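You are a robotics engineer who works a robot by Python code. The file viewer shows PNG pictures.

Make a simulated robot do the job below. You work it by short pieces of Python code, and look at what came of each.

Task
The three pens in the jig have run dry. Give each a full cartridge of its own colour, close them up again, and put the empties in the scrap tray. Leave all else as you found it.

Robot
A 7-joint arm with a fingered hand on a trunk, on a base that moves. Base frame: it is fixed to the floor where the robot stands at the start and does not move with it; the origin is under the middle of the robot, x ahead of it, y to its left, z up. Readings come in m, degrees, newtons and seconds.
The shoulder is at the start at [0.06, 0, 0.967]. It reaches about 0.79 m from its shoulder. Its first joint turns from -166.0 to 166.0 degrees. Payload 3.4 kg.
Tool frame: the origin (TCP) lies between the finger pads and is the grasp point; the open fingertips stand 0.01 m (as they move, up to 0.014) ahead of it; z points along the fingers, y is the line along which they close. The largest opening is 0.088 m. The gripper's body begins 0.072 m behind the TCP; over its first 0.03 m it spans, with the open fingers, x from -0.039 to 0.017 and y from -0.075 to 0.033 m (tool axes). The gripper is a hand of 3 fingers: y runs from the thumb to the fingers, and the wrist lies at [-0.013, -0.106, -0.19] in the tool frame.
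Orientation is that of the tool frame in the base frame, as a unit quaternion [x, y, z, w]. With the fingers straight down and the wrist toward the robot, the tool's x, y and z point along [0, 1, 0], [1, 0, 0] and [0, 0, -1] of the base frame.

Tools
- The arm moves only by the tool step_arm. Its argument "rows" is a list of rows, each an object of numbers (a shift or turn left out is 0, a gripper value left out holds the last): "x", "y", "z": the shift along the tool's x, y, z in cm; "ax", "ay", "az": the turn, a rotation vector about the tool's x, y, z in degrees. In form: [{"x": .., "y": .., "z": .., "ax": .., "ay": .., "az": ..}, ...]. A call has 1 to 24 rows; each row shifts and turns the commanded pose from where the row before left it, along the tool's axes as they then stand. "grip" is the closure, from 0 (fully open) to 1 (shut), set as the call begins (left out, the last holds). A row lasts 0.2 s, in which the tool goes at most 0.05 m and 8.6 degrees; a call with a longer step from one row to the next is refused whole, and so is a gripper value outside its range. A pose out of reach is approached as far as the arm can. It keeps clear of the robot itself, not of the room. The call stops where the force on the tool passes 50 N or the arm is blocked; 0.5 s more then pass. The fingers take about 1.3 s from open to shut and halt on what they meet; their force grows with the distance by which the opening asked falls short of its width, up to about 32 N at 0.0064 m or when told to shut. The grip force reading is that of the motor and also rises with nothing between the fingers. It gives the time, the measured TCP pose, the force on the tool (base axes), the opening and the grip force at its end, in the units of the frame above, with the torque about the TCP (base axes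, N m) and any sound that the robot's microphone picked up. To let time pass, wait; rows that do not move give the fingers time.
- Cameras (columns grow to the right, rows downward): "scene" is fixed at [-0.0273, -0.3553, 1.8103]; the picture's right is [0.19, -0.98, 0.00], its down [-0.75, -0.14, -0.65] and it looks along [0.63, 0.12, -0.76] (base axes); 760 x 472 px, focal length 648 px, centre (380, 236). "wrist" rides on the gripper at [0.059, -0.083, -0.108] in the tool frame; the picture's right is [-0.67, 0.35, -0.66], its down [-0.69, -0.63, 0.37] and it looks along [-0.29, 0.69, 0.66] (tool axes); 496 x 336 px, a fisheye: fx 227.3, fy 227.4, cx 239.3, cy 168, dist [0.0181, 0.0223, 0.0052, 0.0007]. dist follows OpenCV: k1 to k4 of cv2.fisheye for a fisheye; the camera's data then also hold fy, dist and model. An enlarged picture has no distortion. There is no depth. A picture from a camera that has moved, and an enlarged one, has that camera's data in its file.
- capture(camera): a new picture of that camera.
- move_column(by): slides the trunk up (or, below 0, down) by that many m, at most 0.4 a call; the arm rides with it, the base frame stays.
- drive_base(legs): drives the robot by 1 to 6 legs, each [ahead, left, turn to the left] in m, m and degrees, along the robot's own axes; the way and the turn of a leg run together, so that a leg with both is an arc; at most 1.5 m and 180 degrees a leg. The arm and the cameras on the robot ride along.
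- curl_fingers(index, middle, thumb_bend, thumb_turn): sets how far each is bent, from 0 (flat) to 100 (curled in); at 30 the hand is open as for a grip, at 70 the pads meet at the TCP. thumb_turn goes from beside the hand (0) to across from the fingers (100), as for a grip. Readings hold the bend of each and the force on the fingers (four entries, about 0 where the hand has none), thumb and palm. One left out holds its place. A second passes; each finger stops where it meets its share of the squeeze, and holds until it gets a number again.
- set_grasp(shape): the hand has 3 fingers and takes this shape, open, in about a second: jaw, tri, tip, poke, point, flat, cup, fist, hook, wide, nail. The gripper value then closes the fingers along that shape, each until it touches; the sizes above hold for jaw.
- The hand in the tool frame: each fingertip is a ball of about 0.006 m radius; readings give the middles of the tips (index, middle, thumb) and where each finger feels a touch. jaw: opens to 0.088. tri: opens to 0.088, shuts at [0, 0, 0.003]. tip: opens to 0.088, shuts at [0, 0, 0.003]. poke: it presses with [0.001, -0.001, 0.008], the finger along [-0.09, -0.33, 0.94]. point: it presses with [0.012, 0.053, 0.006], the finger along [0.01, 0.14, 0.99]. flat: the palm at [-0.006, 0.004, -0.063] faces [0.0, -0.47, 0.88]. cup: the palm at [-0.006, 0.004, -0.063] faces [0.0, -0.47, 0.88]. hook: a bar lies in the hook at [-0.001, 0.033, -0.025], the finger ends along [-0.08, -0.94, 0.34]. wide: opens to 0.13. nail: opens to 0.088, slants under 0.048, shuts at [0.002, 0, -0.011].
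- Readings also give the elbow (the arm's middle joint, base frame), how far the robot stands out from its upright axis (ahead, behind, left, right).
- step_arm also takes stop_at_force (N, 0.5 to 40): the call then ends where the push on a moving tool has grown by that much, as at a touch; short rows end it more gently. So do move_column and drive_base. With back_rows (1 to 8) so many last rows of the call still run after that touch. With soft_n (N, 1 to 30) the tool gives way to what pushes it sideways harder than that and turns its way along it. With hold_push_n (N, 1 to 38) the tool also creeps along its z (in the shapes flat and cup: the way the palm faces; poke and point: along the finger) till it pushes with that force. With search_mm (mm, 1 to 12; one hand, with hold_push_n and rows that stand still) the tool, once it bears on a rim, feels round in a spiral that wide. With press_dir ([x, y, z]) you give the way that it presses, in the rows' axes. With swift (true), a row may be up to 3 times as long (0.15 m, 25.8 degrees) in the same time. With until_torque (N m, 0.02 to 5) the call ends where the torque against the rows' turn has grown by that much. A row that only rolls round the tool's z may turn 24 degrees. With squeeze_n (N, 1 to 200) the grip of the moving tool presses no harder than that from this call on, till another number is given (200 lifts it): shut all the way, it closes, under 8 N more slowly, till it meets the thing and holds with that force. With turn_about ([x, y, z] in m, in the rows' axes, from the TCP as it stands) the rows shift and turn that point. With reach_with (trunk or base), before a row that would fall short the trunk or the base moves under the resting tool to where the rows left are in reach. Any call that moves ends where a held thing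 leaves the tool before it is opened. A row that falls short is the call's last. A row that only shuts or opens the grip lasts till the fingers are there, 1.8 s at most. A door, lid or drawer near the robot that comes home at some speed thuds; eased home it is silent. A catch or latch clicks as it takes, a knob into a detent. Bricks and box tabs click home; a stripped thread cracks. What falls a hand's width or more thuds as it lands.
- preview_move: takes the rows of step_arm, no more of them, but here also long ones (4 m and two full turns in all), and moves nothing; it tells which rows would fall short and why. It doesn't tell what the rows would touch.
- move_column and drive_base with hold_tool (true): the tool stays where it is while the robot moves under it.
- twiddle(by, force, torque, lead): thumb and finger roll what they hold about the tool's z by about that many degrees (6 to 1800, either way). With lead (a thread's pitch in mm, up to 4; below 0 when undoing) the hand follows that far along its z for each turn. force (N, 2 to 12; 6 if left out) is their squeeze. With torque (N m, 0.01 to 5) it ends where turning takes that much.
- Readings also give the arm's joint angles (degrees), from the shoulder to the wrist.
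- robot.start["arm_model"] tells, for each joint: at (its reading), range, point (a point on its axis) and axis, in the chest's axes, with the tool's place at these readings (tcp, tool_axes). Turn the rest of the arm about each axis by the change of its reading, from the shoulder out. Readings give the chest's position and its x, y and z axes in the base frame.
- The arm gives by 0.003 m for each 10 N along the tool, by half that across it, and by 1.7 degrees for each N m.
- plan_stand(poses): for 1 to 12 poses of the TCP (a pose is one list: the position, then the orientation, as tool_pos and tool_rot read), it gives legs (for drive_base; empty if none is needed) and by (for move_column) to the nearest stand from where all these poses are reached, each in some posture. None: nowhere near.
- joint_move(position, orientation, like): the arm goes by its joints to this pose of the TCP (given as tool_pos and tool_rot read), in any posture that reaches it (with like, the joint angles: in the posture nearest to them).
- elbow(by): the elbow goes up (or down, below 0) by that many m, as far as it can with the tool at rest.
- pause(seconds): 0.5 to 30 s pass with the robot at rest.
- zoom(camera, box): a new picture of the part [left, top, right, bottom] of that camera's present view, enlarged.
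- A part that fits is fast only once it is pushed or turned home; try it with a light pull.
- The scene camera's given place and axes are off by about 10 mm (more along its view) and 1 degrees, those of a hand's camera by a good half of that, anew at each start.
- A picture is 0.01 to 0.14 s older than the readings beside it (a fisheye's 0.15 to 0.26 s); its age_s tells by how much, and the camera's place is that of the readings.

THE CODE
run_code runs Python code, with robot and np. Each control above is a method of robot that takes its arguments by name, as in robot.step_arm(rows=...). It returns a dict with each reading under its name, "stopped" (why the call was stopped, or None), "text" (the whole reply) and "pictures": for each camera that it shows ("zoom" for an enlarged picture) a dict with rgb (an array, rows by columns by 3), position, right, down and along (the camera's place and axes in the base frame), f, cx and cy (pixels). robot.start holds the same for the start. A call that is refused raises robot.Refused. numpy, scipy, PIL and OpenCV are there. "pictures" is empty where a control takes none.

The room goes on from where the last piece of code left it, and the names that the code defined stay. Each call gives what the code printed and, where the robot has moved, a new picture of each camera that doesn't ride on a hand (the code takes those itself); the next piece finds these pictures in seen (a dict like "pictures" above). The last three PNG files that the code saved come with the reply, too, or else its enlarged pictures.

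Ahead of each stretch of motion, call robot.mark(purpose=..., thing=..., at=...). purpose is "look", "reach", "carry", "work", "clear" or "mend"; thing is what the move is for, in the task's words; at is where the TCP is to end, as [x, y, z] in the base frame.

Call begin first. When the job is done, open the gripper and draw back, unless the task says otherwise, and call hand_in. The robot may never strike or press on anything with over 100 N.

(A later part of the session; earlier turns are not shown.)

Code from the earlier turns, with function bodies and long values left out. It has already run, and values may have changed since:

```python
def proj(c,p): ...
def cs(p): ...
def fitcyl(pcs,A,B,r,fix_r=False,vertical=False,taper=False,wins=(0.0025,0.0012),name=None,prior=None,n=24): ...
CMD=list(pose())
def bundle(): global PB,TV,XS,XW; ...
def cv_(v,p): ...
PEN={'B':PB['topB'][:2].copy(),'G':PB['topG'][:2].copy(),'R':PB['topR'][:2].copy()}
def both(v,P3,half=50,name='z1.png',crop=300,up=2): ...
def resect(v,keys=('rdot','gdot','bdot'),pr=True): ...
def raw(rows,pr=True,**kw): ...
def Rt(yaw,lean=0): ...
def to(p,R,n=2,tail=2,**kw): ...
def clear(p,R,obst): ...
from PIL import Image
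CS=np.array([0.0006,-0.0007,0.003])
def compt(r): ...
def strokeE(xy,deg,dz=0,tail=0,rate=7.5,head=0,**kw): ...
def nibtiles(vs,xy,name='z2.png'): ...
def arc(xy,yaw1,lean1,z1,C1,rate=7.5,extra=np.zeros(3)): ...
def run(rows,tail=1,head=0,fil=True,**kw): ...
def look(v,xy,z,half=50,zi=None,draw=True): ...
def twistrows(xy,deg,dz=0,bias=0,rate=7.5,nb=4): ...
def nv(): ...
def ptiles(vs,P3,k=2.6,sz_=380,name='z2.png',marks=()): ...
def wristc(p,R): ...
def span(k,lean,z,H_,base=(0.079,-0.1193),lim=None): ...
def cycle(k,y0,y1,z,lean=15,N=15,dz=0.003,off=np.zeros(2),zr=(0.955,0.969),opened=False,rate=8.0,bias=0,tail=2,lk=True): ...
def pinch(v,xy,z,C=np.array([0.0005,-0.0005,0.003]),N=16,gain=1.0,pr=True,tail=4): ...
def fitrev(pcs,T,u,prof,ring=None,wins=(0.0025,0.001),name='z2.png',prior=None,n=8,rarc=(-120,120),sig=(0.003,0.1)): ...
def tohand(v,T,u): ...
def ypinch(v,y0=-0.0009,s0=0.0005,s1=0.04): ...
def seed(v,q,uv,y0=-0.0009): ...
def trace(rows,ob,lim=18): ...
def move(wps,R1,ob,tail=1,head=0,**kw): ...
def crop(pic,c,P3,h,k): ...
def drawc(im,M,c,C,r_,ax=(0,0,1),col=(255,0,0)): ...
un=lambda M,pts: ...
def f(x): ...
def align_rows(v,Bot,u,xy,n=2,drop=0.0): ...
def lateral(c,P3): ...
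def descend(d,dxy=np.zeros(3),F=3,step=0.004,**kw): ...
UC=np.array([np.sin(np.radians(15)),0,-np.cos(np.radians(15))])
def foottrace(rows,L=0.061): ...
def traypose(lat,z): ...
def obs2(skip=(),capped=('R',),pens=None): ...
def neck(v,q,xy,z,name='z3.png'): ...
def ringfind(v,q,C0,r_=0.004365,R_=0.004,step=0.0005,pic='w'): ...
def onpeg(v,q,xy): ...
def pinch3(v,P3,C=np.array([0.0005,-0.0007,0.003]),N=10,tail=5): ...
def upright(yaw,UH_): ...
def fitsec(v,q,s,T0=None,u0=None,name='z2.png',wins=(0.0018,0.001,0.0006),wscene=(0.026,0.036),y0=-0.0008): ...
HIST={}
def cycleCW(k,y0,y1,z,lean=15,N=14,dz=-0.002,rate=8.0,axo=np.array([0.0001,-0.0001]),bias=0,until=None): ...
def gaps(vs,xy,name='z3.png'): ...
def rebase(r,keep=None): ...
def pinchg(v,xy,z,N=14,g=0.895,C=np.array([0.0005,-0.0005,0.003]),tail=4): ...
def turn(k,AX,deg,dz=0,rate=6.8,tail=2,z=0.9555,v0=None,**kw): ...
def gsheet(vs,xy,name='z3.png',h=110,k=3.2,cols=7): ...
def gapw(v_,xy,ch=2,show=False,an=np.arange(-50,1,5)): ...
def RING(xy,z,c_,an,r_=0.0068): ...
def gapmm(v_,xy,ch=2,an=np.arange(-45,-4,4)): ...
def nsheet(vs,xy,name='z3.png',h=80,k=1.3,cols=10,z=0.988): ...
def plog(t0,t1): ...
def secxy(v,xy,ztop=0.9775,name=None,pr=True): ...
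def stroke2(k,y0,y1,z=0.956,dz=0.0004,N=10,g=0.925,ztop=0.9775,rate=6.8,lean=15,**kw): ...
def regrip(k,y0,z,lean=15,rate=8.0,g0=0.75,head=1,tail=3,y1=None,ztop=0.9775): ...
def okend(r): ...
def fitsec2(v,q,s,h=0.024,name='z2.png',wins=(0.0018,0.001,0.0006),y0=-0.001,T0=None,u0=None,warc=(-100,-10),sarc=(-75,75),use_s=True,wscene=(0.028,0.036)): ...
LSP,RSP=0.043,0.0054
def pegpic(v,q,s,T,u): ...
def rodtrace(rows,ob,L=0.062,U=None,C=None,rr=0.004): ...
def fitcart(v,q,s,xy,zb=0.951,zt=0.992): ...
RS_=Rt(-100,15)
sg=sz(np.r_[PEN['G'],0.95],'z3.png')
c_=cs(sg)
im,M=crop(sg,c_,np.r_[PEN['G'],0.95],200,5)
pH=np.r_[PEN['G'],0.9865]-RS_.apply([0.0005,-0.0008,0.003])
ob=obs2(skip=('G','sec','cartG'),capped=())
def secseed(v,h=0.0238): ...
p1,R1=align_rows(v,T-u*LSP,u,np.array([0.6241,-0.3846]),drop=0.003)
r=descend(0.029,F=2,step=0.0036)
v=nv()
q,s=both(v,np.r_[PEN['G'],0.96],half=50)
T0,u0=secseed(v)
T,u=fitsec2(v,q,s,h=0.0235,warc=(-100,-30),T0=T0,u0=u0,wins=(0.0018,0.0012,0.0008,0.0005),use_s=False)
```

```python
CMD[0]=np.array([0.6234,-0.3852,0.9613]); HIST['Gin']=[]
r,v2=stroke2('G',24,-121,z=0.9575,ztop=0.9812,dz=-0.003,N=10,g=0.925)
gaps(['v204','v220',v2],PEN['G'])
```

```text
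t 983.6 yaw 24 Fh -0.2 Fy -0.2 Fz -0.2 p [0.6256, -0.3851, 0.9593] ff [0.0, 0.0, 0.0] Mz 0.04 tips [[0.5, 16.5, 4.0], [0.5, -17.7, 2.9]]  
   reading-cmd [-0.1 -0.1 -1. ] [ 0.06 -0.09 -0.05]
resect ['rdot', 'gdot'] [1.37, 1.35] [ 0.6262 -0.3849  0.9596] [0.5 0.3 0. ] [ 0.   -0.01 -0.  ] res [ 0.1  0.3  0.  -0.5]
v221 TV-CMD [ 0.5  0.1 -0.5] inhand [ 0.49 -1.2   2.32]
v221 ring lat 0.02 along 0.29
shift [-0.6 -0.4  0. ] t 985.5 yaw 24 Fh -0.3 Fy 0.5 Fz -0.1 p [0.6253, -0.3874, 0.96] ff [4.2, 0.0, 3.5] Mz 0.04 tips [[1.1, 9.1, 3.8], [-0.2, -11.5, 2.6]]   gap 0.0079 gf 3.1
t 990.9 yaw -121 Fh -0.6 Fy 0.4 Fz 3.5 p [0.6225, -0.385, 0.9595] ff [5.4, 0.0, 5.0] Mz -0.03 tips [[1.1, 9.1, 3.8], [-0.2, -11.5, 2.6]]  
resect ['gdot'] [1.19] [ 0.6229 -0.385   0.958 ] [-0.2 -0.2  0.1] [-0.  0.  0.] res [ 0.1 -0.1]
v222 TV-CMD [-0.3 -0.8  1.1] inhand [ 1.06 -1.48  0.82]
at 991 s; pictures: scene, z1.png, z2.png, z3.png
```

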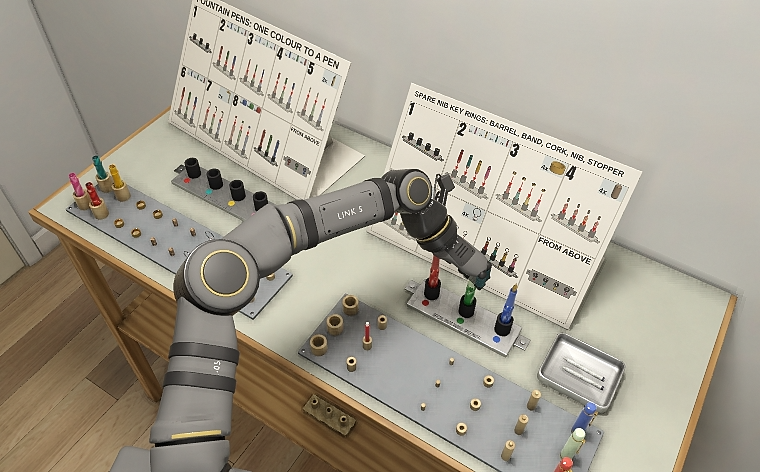

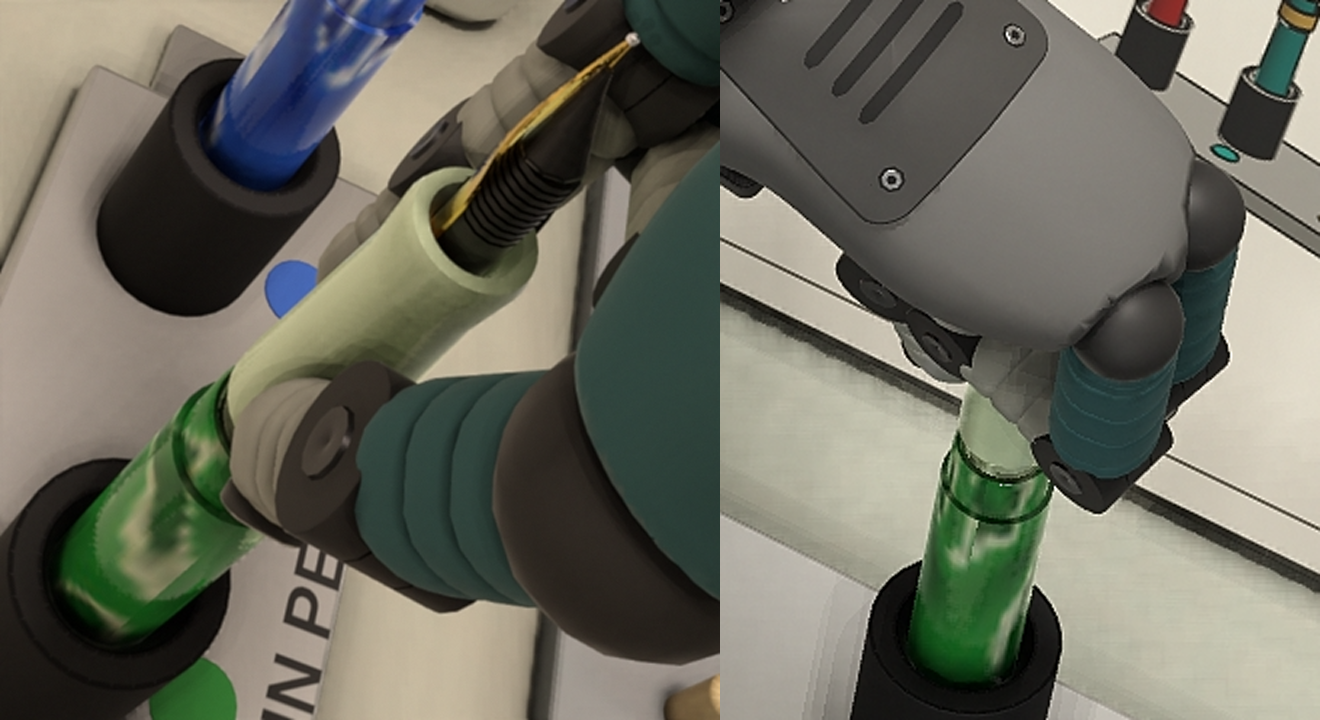

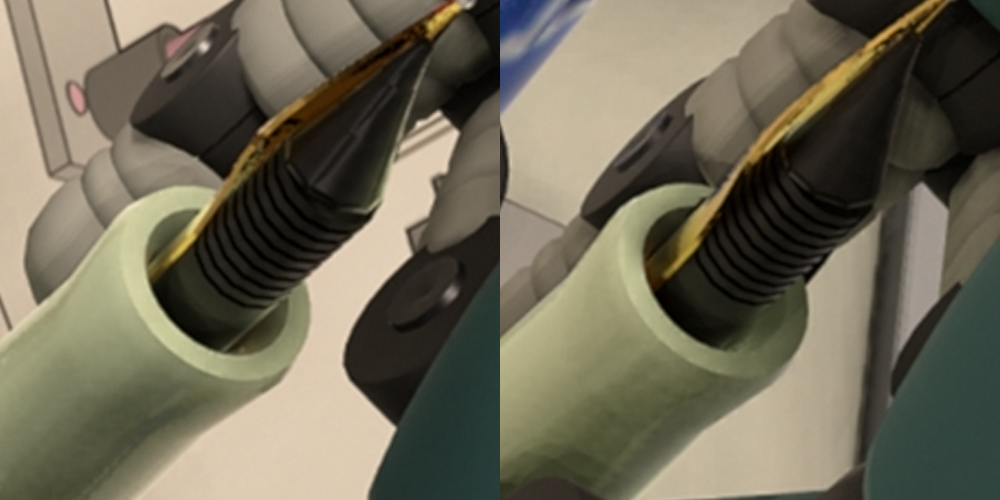

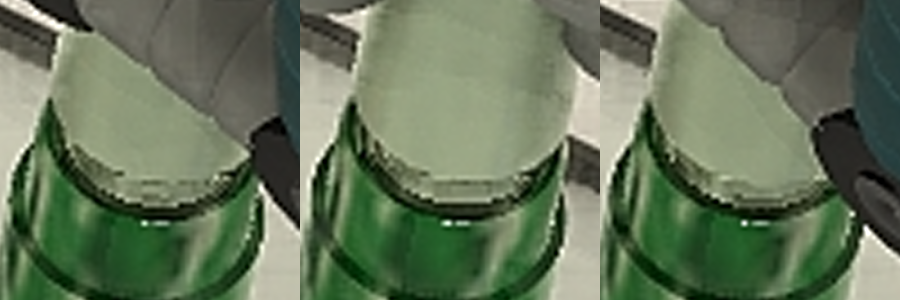

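```python
for i in range(4):
    r,v2=stroke2('G',24,-121,z=0.9568,ztop=0.9804-0.0003*i,dz=-0.001 if i==0 else -0.0004,N=10,g=0.945)
    if r is None or not okend(r): print('HALT'); break
nibtiles([x for p_ in HIST['G'][-2:] for x in p_],PEN['G']); gaps([p_[1] for p_ in HIST['G'][-5:]],PEN['G'])
```

```text
t 996.8 yaw 24 Fh 0.4 Fy -0.3 Fz -0.0 p [0.6246, -0.3859, 0.9596] ff [0.0, 0.1, 0.0] Mz -0.01 tips [[0.5, 18.0, 4.8], [-0.3, -16.5, 2.9]]  
   reading-cmd [-1.1 -0.9 -0. ] [-0.21 -0.04 -0.28]
resect ['rdot', 'gdot', 'bdot'] [1.36, 1.33, 1.32] [ 0.625  -0.3854  0.9594] [-0.5  0.3 -0.3] [ 0.01  0.01 -0.  ] res [-0.1  0.1 -0.1  0.  -0.2 -0.1]
v223 TV-CMD [-0.5 -0.2 -0.2] inhand [0.3  0.09 2.8 ]
v223 ring lat 0.34 along 0.58
shift [0.6 0.3 0. ] t 999.0 yaw 24 Fh -0.1 Fy 1.1 Fz 0.1 p [0.6245, -0.3862, 0.958] ff [9.5, 0.0, 8.5] Mz -0.01 tips [[1.0, 8.7, 3.7], [0.0, -11.2, 1.4]]   gap 0.0069 gf 9.9
t 1004.2 yaw -121 Fh -1.8 Fy 1.5 Fz 0.2 p [0.6236, -0.386, 0.9595] ff [10.4, 0.0, 9.8] Mz 0.01 tips [[1.0, 8.7, 3.7], [0.0, -11.2, 1.4]]  
resect ['gdot'] [1.17] [ 0.6234 -0.385   0.9592] [-0.2 -0.1  0.1] [-0.  0.  0.] res [ 0.1 -0.1]
v224 TV-CMD [-0.1 -0.9  0.6] inhand [ 0.16 -1.15  2.5 ]
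t 1009.9 yaw 24 Fh 0.1 Fy 0.1 Fz 0.2 p [0.6252, -0.3872, 0.9597] ff [0.0, 0.0, 0.0] Mz -0.01 tips [[-0.7, 17.2, 4.4], [-0.1, -18.1, 1.3]]  
   reading-cmd [-0.5 -2.2  0.1] [-0.08  0.11  0.05]
resect ['rdot', 'gdot', 'bdot'] [1.37, 1.34, 1.33] [ 0.6259 -0.3855  0.9598] [ 0.3  0.8 -0.3] [ 0.02 -0.01 -0.02] res [ 0.3  0.3 -0.1 -0.2 -0.5 -0.3]
v225 TV-CMD [ 0.2 -0.   0.1] inhand [ 0.64 -0.62  3.27]
v225 ring lat 0.15 along 0.62
shift [-0.2  0.3  0. ] t 1012.8 yaw 24 Fh -1.3 Fy 1.1 Fz 0.0 p [0.625, -0.3873, 0.9601] ff [9.2, 0.1, 7.1] Mz 0.05 tips [[0.9, 9.0, 4.2], [0.3, -10.9, 2.1]]   gap 0.0069 gf 9.9
t 1018.3 yaw -121 Fh -0.0 Fy 1.7 Fz 2.2 p [0.6217, -0.3857, 0.9596] ff [6.5, 0.0, 4.5] Mz 0.04 tips [[-0.5, 9.4, 3.6], [0.2, -12.3, 1.9]]  
resect ['gdot'] [1.19] [ 0.6227 -0.3845  0.9594] [ 0.   0.4 -0.1] [ 0.01 -0.   -0.  ] res [-0.   0.2]
v226 TV-CMD [-0.6 -0.4  0.1] inhand [ 0.91 -1.14  2.96]
t 1024.0 yaw 24 Fh 0.1 Fy 0.1 Fz 0.3 p [0.6244, -0.3851, 0.9603] ff [0.0, 0.0, 0.1] Mz 0.01 tips [[0.2, 17.1, 3.8], [0.6, -18.6, 1.5]]  
   reading-cmd [-1.3 -0.1  0.7] [ 0.23  0.22 -0.28]
resect ['rdot', 'gdot', 'bdot'] [1.37, 1.33, 1.32] [ 0.6252 -0.3846  0.9602] [-0.2  0.9  0. ] [0.02 0.01 0.01] res [-0.3 -0.  -0.2 -0.3  0.1 -0. ]
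v227 TV-CMD [-0.2  0.5  0.4] inhand [-0.53 -0.43  3.34]
v227 ring lat 0.03 along 0.35
shift [ 0.4 -0.8  0. ] t 1026.0 yaw 24 Fh -1.0 Fy 0.7 Fz -0.5 p [0.6265, -0.3873, 0.96] ff [8.8, 0.0, 8.1] Mz 0.01 tips [[1.2, 7.5, 2.7], [0.1, -11.3, 1.7]]   gap 0.0092 gf 9.9
t 1031.2 yaw -121 Fh -2.6 Fy -1.6 Fz -0.1 p [0.6213, -0.3854, 0.9598] ff [8.5, 0.0, 10.1] Mz 0.01 tips [[1.2, 7.5, 2.7], [-0.7, -12.2, 1.7]]  
resect ['gdot'] [1.19] [ 0.6221 -0.3854  0.9599] [-0.1 -0.2  0.1] [-0.01  0.    0.  ] res [ 0.1 -0.2]
v228 TV-CMD [-1.3 -1.1  0.4] inhand [ 0.88 -2.17  3.49]
t 1037.3 yaw 24 Fh -0.1 Fy -0.1 Fz 0.5 p [0.6255, -0.3874, 0.9602] ff [0.0, 0.0, 0.0] Mz 0.0 tips [[0.1, 17.1, 3.0], [0.2, -18.1, 1.9]]  
   reading-cmd [-0.2 -2.4  0.6] [ 0.28 -0.09 -0.41]
resect ['rdot', 'gdot', 'bdot'] [1.37, 1.33, 1.33] [ 0.6256 -0.3854  0.9599] [-0.1  1.  -0.2] [0.02 0.   0.01] res [-0.3  0.2 -0.2 -0.2  0.  -0.3]
v229 TV-CMD [-0.1  0.1  0.1] inhand [ 0.39 -0.4   3.27]
v229 ring lat -0.14 along 0.30
shift [ 0.1 -0.1  0. ] t 1039.1 yaw 24 Fh 0.4 Fy 1.1 Fz 0.1 p [0.6257, -0.3873, 0.9601] ff [9.6, 0.0, 8.9] Mz 0.06 tips [[1.0, 9.1, 3.1], [0.4, -10.8, 1.7]]   gap 0.0079 gf 10.3
t 1044.4 yaw -121 Fh -2.9 Fy -0.2 Fz 0.6 p [0.623, -0.3864, 0.9609] ff [8.5, 0.0, 9.3] Mz 0.01 tips [[1.0, 9.1, 3.1], [0.4, -10.8, 1.7]]  
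resect ['gdot'] [1.18] [ 0.6235 -0.3856  0.96  ] [ 0.2 -0.2 -0.1] [-0.   -0.01  0.  ] res [-0.2 -0.1]
v230 TV-CMD [ 0.1 -1.4  0.6] inhand [-0.46 -1.65  3.23]
at 1044 s; pictures: scene, z1.png, z2.png, z3.png
```

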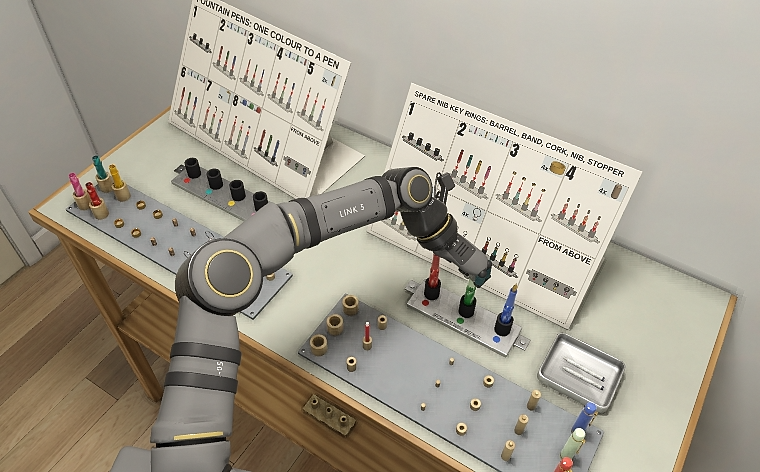

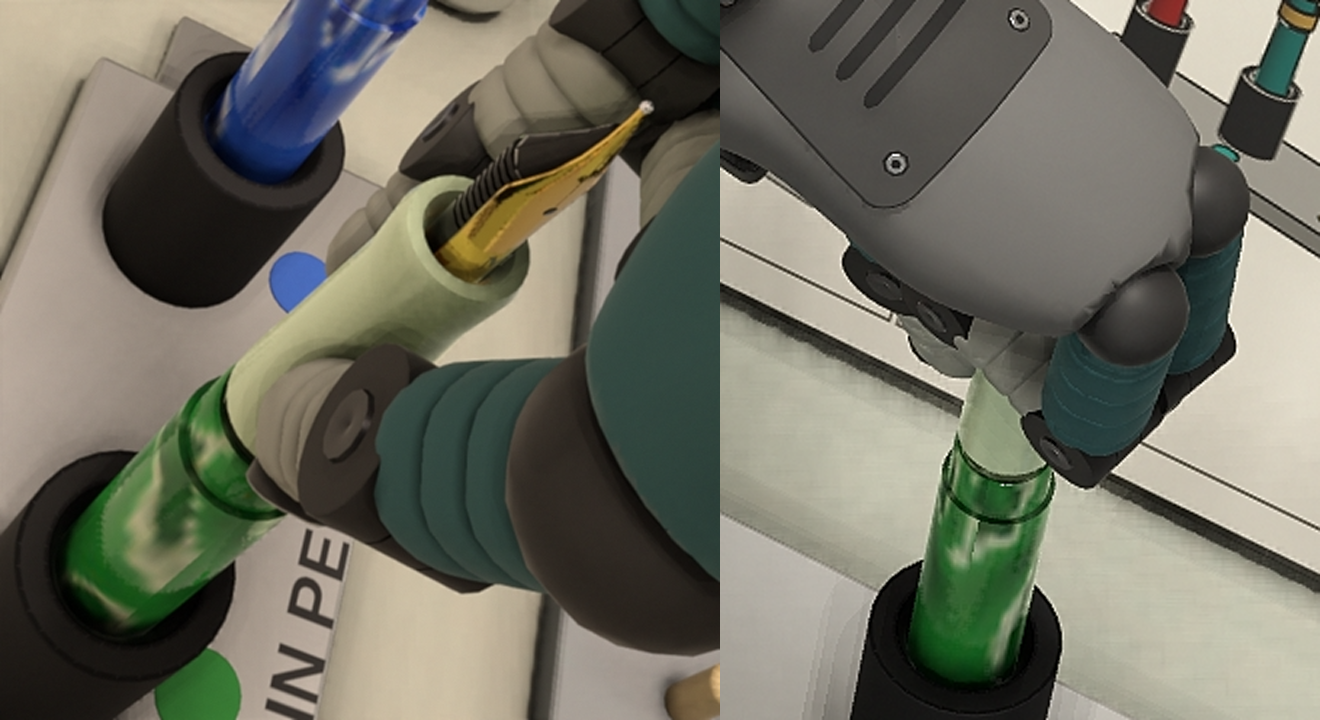

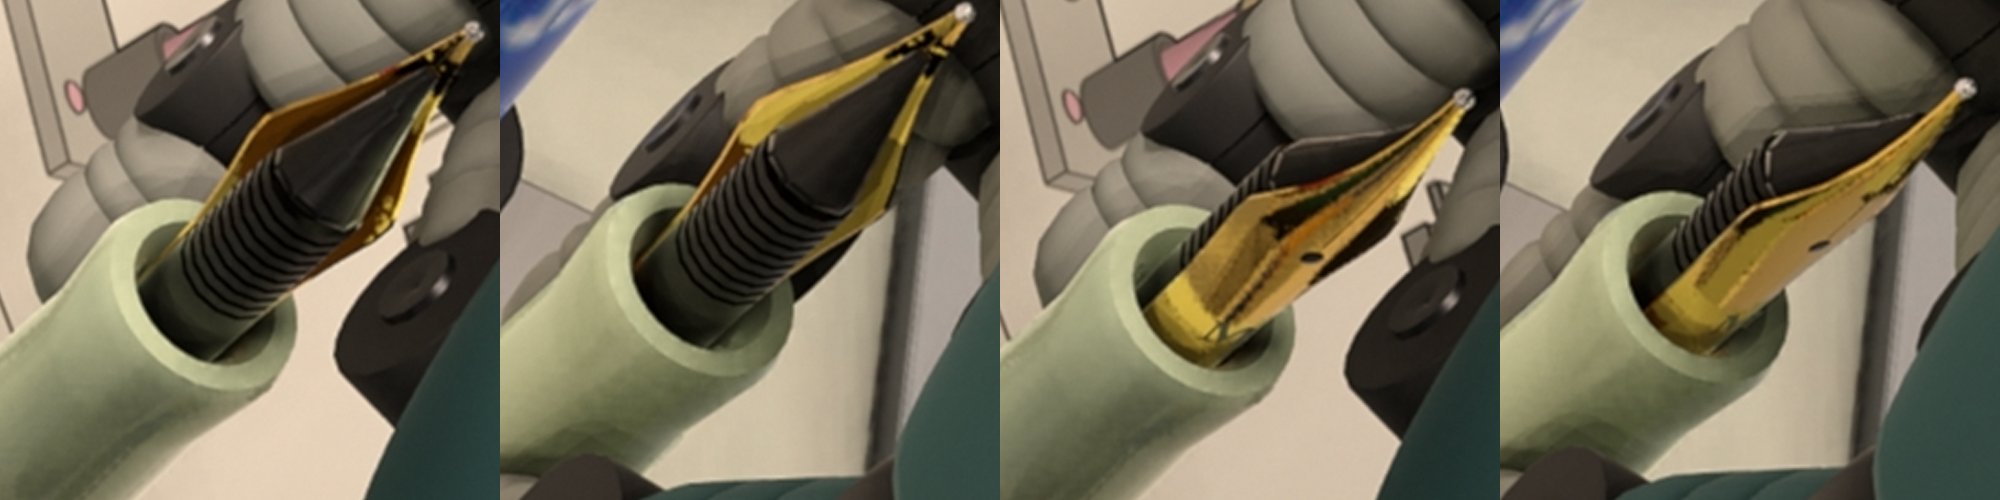

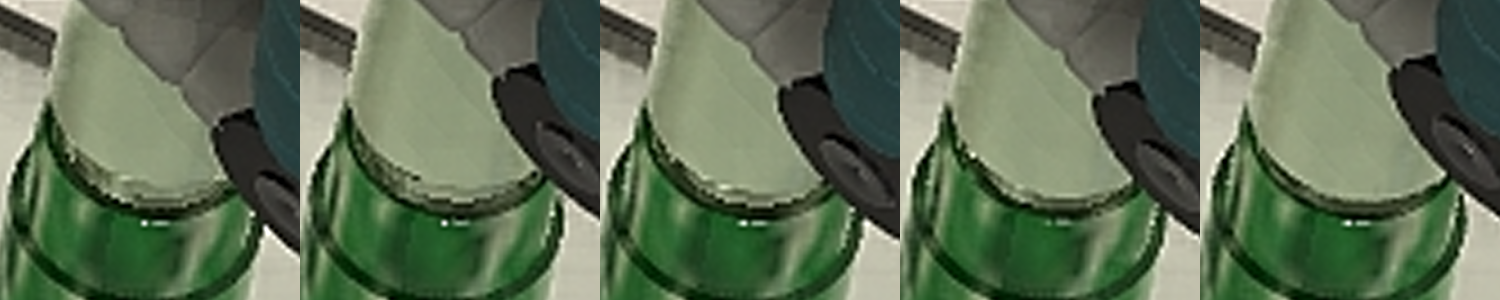

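```python
for i in range(4):
    r,v2=stroke2('G',24,-121,z=0.9562,ztop=0.9792-0.0003*i,dz=-0.0004,N=10,g=0.945)
    if r is None or not okend(r): print('HALT'); break
nibtiles([x for p_ in HIST['G'][-2:] for x in p_],PEN['G']); gaps([p_[1] for p_ in HIST['G'][-2:]]+['v184','v186','v188'],PEN['G'])
```

```text
t 1050.2 yaw 24 Fh 0.3 Fy -0.1 Fz -0.1 p [0.6244, -0.3859, 0.9586] ff [0.0, 0.1, 0.0] Mz -0.01 tips [[-0.2, 17.1, 3.7], [0.3, -18.5, 1.4]]  
   reading-cmd [-1.3 -0.9 -0.4] [-0.11 -0.12 -0.14]
resect ['rdot', 'gdot', 'bdot'] [1.35, 1.33, 1.32] [ 0.6253 -0.3856  0.9591] [0.3 0.2 0.2] [ 0.01 -0.01 -0.01] res [ 0.2 -0.2  0.1 -0.2 -0.1  0.1]
v231 TV-CMD [-0.1 -0.4  0.1] inhand [ 0.55 -0.1   3.15]
v231 ring lat 0.14 along 0.11
shift [0.3 0.4 0. ] t 1052.0 yaw 24 Fh -1.6 Fy 0.6 Fz -0.2 p [0.6256, -0.3868, 0.96] ff [9.9, 0.0, 8.8] Mz 0.0 tips [[2.0, 8.0, 3.3], [0.5, -11.1, 1.7]]   gap 0.0088 gf 9.7
t 1057.4 yaw -121 Fh -0.9 Fy 0.5 Fz 2.3 p [0.6214, -0.3859, 0.96] ff [4.8, 0.0, 4.1] Mz -0.02 tips [[1.4, 8.1, 4.0], [-0.4, -11.4, 1.6]]  
resect ['gdot'] [1.19] [ 0.6225 -0.3857  0.9592] [-0.2 -0.8  0.2] [-0.02  0.01  0.  ] res [ 0.1 -0.5]
v232 TV-CMD [-0.9 -1.7  0.6] inhand [ 0.4  -2.24  3.27]
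t 1063.2 yaw 24 Fh 0.2 Fy -0.0 Fz 0.1 p [0.6241, -0.3865, 0.9593] ff [0.0, 0.1, 0.1] Mz 0.01 tips [[-0.3, 17.2, 3.5], [-0.3, -17.9, 2.9]]  
   reading-cmd [-1.6 -1.5  0.3] [-0.05 -0.02 -0.13]
resect ['rdot', 'gdot', 'bdot'] [1.36, 1.33, 1.32] [ 0.6252 -0.3862  0.9596] [0.3 0.  0.3] [ 0.   -0.01 -0.  ] res [ 0.  -0.2  0.1 -0.2  0.   0.2]
v233 TV-CMD [-0.2 -0.9  0.5] inhand [0.91 0.3  3.73]
v233 ring lat 0.09 along 0.07
shift [0.5 0.9 0. ] t 1064.8 yaw 24 Fh -0.5 Fy -0.7 Fz 0.0 p [0.6254, -0.3872, 0.9589] ff [6.9, 0.0, 7.6] Mz 0.0 tips [[1.4, 9.7, 2.8], [0.1, -10.9, 2.0]]   gap 0.0118 gf 7.0
t 1070.3 yaw -121 Fh -1.8 Fy -1.8 Fz 0.4 p [0.6228, -0.3848, 0.959] ff [7.5, 0.1, 9.4] Mz 0.01 tips [[1.4, 9.7, 2.8], [0.1, -10.9, 2.0]]  
resect ['gdot'] [1.17] [ 0.6231 -0.3849  0.959 ] [ 0.2 -0.3 -0. ] [-0.01 -0.01  0.  ] res [-0.2 -0.2]
v234 TV-CMD [-0.3 -1.   0.1] inhand [ 0.34 -1.26  2.95]
t 1076.0 yaw 23 Fh -0.0 Fy -0.2 Fz 0.2 p [0.624, -0.3882, 0.9596] ff [0.0, 0.1, 0.0] Mz -0.01 tips [[-0.1, 17.1, 3.2], [-0.2, -16.3, 2.2]]  
   reading-cmd [-1.7 -3.2  0.6] [ 0.25  0.09 -0.55]
resect ['rdot', 'gdot', 'bdot'] [1.36, 1.34, 1.33] [ 0.6252 -0.3866  0.9597] [0.4 0.  0.2] [-0.   -0.01  0.01] res [-0.2  0.   0.  -0.2  0.4 -0. ]
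v235 TV-CMD [-0.2 -1.   0.5] inhand [1.24 0.45 3.92]
v235 ring lat 0.06 along 0.02
shift [0.5 1.3 0. ] t 1077.6 yaw 23 Fh -0.5 Fy -0.7 Fz 0.2 p [0.6248, -0.3858, 0.9599] ff [7.5, 0.0, 7.8] Mz -0.01 tips [[1.1, 9.0, 2.7], [-0.4, -10.1, 1.7]]   gap 0.0129 gf 9.7
t 1083.6 yaw -121 Fh -2.6 Fy 0.3 Fz 1.0 p [0.6241, -0.3844, 0.9589] ff [8.7, 0.1, 8.2] Mz 0.03 tips [[0.8, 9.1, 3.2], [-0.4, -10.1, 1.7]]  
resect ['gdot'] [1.17] [ 0.6236 -0.385   0.9591] [ 0.3 -0.4 -0. ] [-0.01 -0.01  0.  ] res [-0.2 -0.2]
v236 TV-CMD [ 0.2 -1.1  0.2] inhand [-0.14 -1.03  2.99]
t 1089.6 yaw 24 Fh -0.1 Fy -0.0 Fz 0.1 p [0.6247, -0.388, 0.9586] ff [0.2, 0.0, 0.0] Mz -0.01 tips [[-0.7, 16.6, 3.3], [0.2, -16.9, 1.6]]  
   reading-cmd [-1.  -3.  -0.4] [-0.03 -0.03 -0.04]
resect ['rdot', 'gdot', 'bdot'] [1.38, 1.35, 1.35] [ 0.626  -0.3863  0.9585] [ 0.7  0.3 -0.3] [ 0.   -0.02 -0.  ] res [ 0.2  0.5  0.  -0.2 -0.1 -0.5]
v237 TV-CMD [ 0.5 -0.7 -0.4] inhand [ 1.58 -0.4   2.85]
v237 ring lat 0.10 along 0.02
shift [-0.3  1.1  0. ] t 1091.9 yaw 24 Fh -0.4 Fy -0.5 Fz 0.1 p [0.6252, -0.3869, 0.9592] ff [7.1, 0.0, 9.1] Mz 0.03 tips [[1.6, 9.3, 3.1], [0.3, -11.6, 1.9]]   gap 0.0113 gf 10.5
t 1097.4 yaw -121 Fh -2.8 Fy -2.0 Fz -0.6 p [0.6213, -0.3857, 0.9596] ff [7.0, 0.0, 9.0] Mz 0.04 tips [[1.6, 9.3, 3.1], [0.3, -11.6, 1.9]]  
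resect ['gdot'] [1.19] [ 0.623  -0.3849  0.9588] [ 0.7 -0.  -0.3] [-0.   -0.02 -0.  ] res [-0.5  0. ]
v238 TV-CMD [-0.3 -1.   0.4] inhand [ 0.52 -1.34  2.86]
at 1097 s; pictures: scene, z1.png, z2.png, z3.png
```

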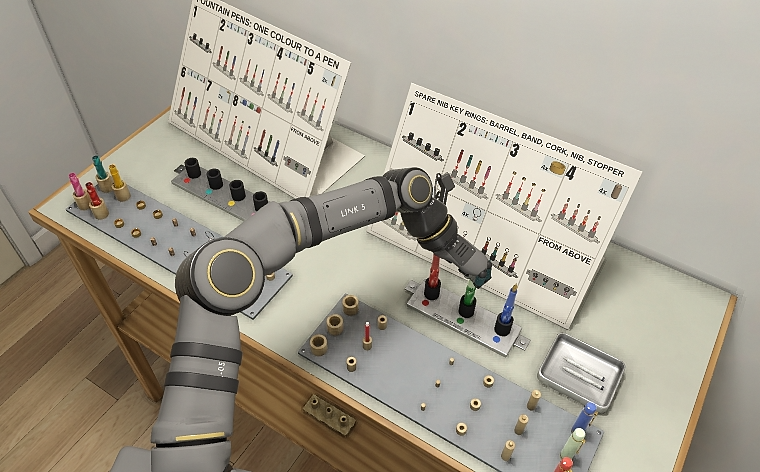

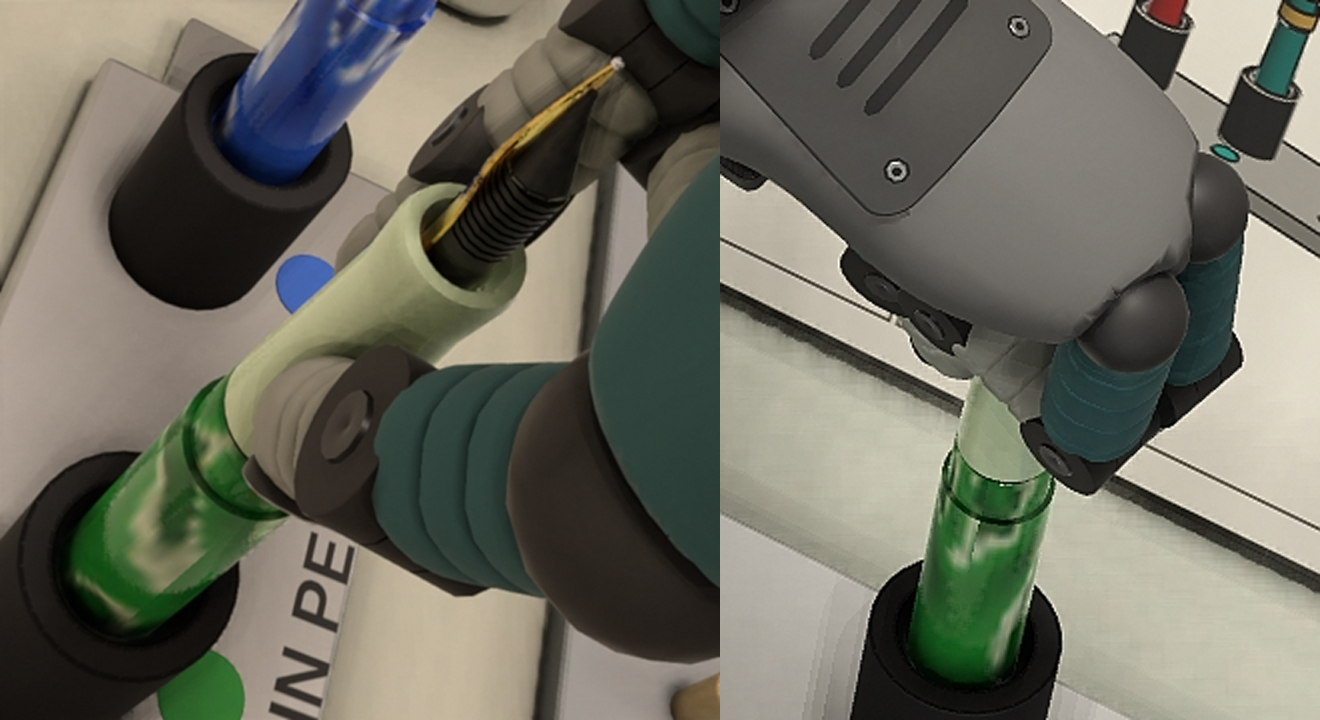

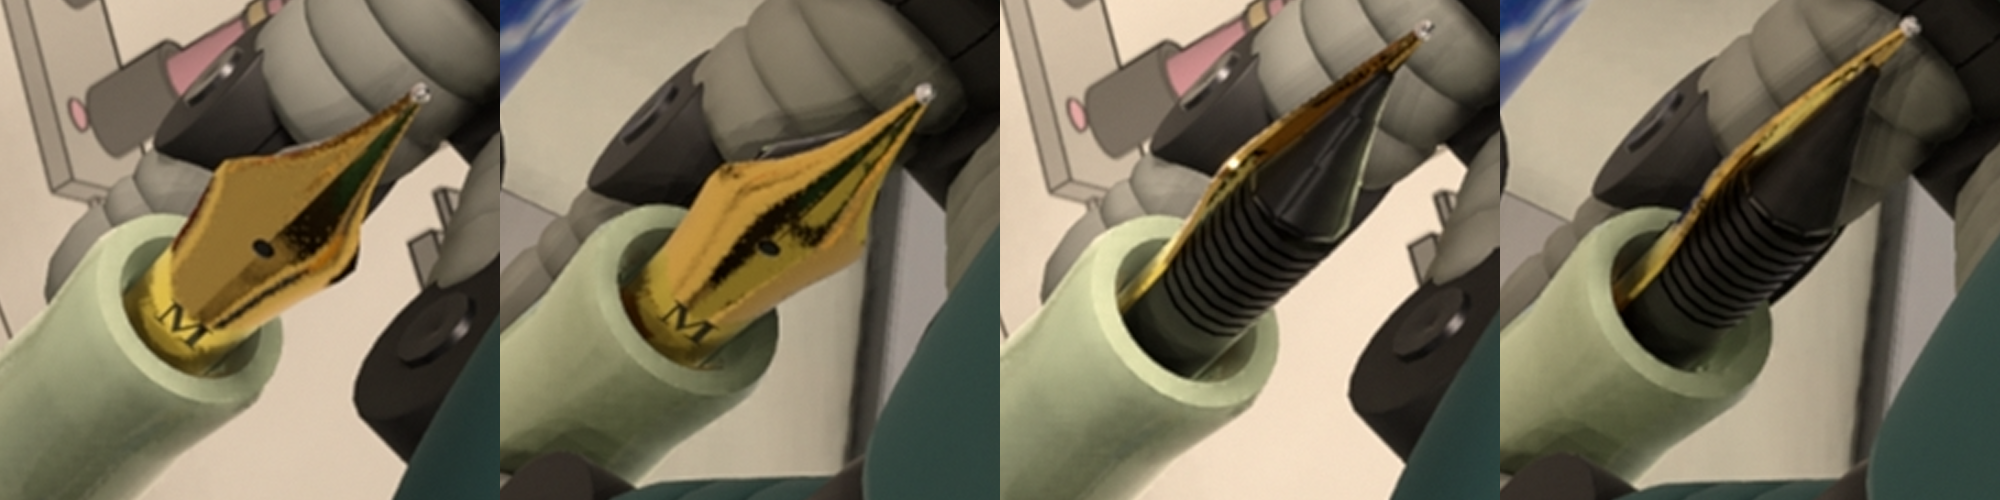

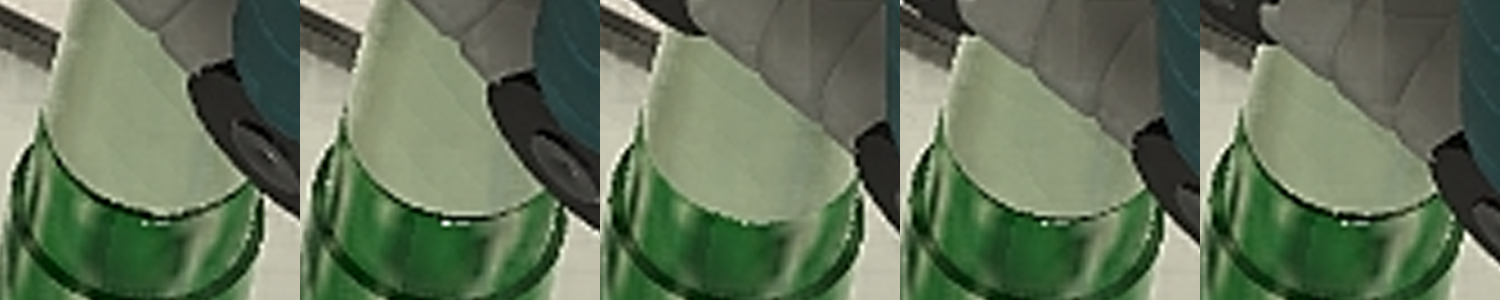

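```python
r,v2=stroke2('G',24,-121,z=0.956,ztop=0.978,dz=-0.0004,N=10,g=0.945)
print(gapmm(v2,PEN['G'],ch=1),gapmm('v184',PEN['G'],ch=1),gapmm('v186',PEN['G'],ch=1),gapmm('v238',PEN['G'],ch=1))
nibtiles([HIST['G'][-1][0],v2,'v184'],PEN['G']); gaps(['v238',v2,'v184'],PEN['G'])
ob=obs2(skip=('G','sec','cartG'),capped=())
print([(y,min(clear(np.r_[PEN['G'],0.9497]-Rt(y,18).apply(CS),Rt(y,18),ob).items(),key=lambda t:t[1])) for y in (-121,-115,-110,-95,-60,-30,-10,0,10)])
```

```text
t 1103.9 yaw 24 Fh 0.1 Fy 0.0 Fz 0.1 p [0.6245, -0.3865, 0.9603] ff [0.0, 0.0, 0.0] Mz 0.04 tips [[-0.4, 17.5, 3.4], [0.1, -16.9, 2.1]]  
   reading-cmd [-1.2 -1.5  1.5] [-0.16  0.07 -0.37]
resect ['rdot', 'gdot', 'bdot'] [1.37, 1.34, 1.34] [ 0.6257 -0.3861  0.9596] [ 0.5  0.1 -0.1] [-0.   -0.01  0.01] res [-0.1  0.2  0.1  0.   0.1 -0.3]
v239 TV-CMD [ 0.3 -0.8  0.5] inhand [ 1.01 -0.26  4.01]
v239 ring lat 0.34 along -0.23
shift [-0.1  1.1  0. ] t 1105.4 yaw 24 Fh -0.2 Fy -0.0 Fz 0.2 p [0.6257, -0.3858, 0.9591] ff [6.2, 0.0, 6.2] Mz 0.01 tips [[0.8, 8.5, 3.1], [-0.1, -12.1, 1.8]]   gap 0.0083 gf 4.4
t 1110.5 yaw -121 Fh -2.2 Fy 1.9 Fz 0.7 p [0.622, -0.3848, 0.9601] ff [9.5, 0.0, 8.1] Mz 0.03 tips [[1.1, 8.9, 3.3], [1.2, -11.8, 2.8]]  
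resect ['gdot'] [1.2] [ 0.6233 -0.3856  0.9592] [ 0.6 -1.  -0. ] [-0.02 -0.01  0.  ] res [-0.4 -0.6]
v240 TV-CMD [-0.  -1.7  0.3] inhand [-0.23 -1.75  3.26]
(0.159, 0.9401, 0.59) (0.146, 0.9397, 0.63) (0.267, 0.9403, 0.41) (0.293, 0.9405, 0.42)
[(-121, ('R', 3)), (-115, ('R', 6)), (-110, ('R', 9)), (-95, ('B', 17)), (-60, ('B', 9)), (-30, ('B', 8)), (-10, ('B', 8)), (0, ('B', 7)), (10, ('B', 9))]
at 1111 s; pictures: scene, z1.png, z2.png, z3.png
```

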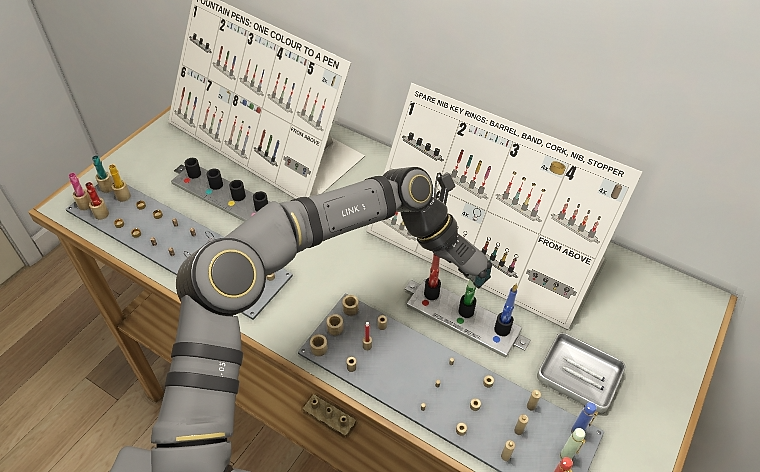

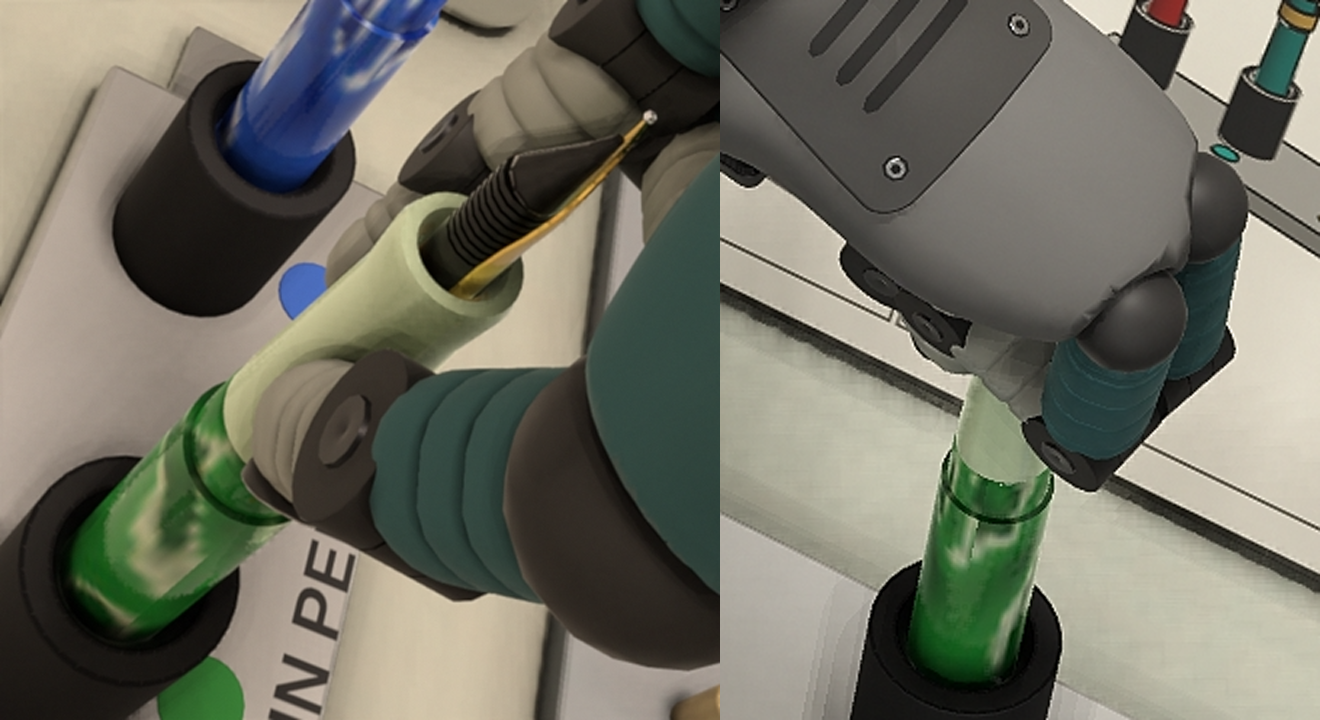

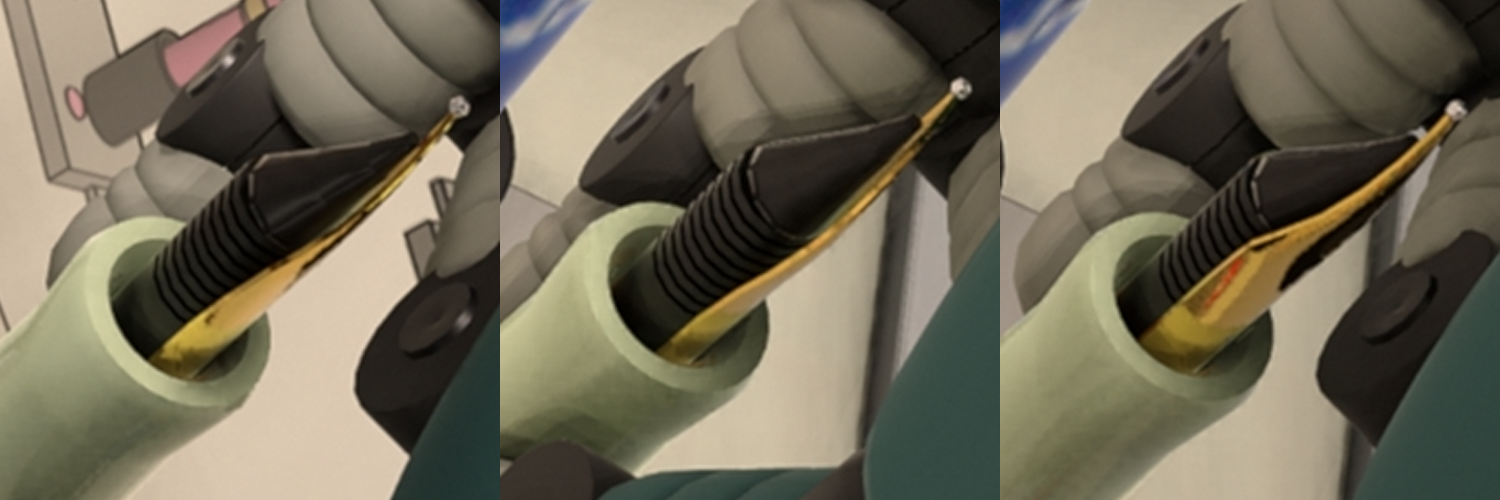

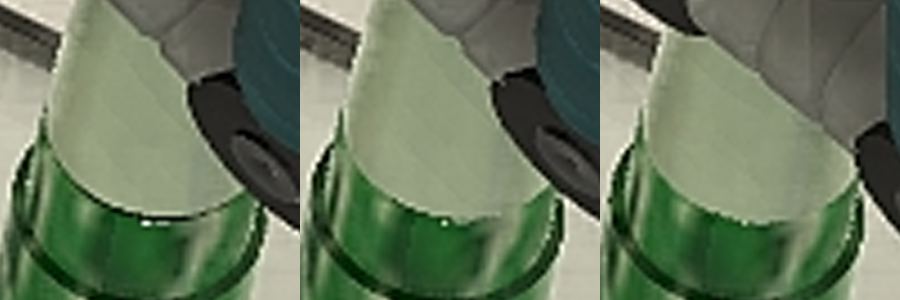

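```python
v,a=regrip('G',-5,0.9505,lean=17,y1=-100,ztop=0.9776)
AX,r=pinchg(v,a,0.9505,N=15,g=0.97,tail=5)
r,v2=turn('G',AX,-58,dz=-0.0001,rate=5.0,z=0.9505,v0=v,until_torque=0.05,tail=3); print(r['moment'],secxy(v2,PEN['G'],0.9776))
```

```text
t 1115.5 yaw -5 Fh -0.0 Fy -0.5 Fz 0.1 p [0.624, -0.3875, 0.9523] ff [0.0, 0.1, 0.0] Mz 0.03 tips [[-0.5, 16.8, 3.2], [-0.4, -17.3, 2.3]]  
   reading-cmd [-1.3 -2.  -1. ] [-0.   -0.16  0.06]
resect ['rdot', 'gdot', 'bdot'] [1.35, 1.33, 1.31] [ 0.6249 -0.3869  0.9533] [0.2 0.1 0.1] [-0.   -0.    0.01] res [-0.1  0.2 -0.2 -0.2  0.3 -0.1]
v241 TV-CMD [-0.2 -1.   0.2] inhand [ 1.55 -0.39  3.42]
v241 ring lat -0.19 along -0.38
shift [0.1 0.9 0. ] t 1117.7 yaw -5 Fh -1.2 Fy 1.3 Fz 0.2 p [0.6255, -0.3866, 0.9544] ff [14.4, 0.1, 13.0] Mz -0.01 tips [[1.4, 7.7, 3.4], [0.6, -10.8, 2.5]]   gap 0.0088 gf 15.1
t 1121.4 yaw -63 Fh -3.2 Fy -0.3 Fz -0.2 p [0.6233, -0.3871, 0.9529] ff [13.3, 0.0, 13.6] Mz -0.01 tips [[1.4, 7.7, 3.4], [0.9, -10.4, 2.1]]  
resect ['rdot', 'gdot', 'bdot'] [1.31, 1.33, 1.34] [ 0.624  -0.3862  0.953 ] [ 0.5  0.3 -0.2] [ 0.01 -0.01 -0.01] res [-0.  -0.2 -0.3 -0.  -0.   0.1]
v242 TV-CMD [ 0.2 -0.9 -0.1] inhand [ 0.65 -1.22  2.84]
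v242 ring lat -0.21 along -0.21
[-0.01, -0.04, -0.01] [ 0.6245 -0.3844]
at 1121 s; pictures: scene, z1.png, z2.png
```

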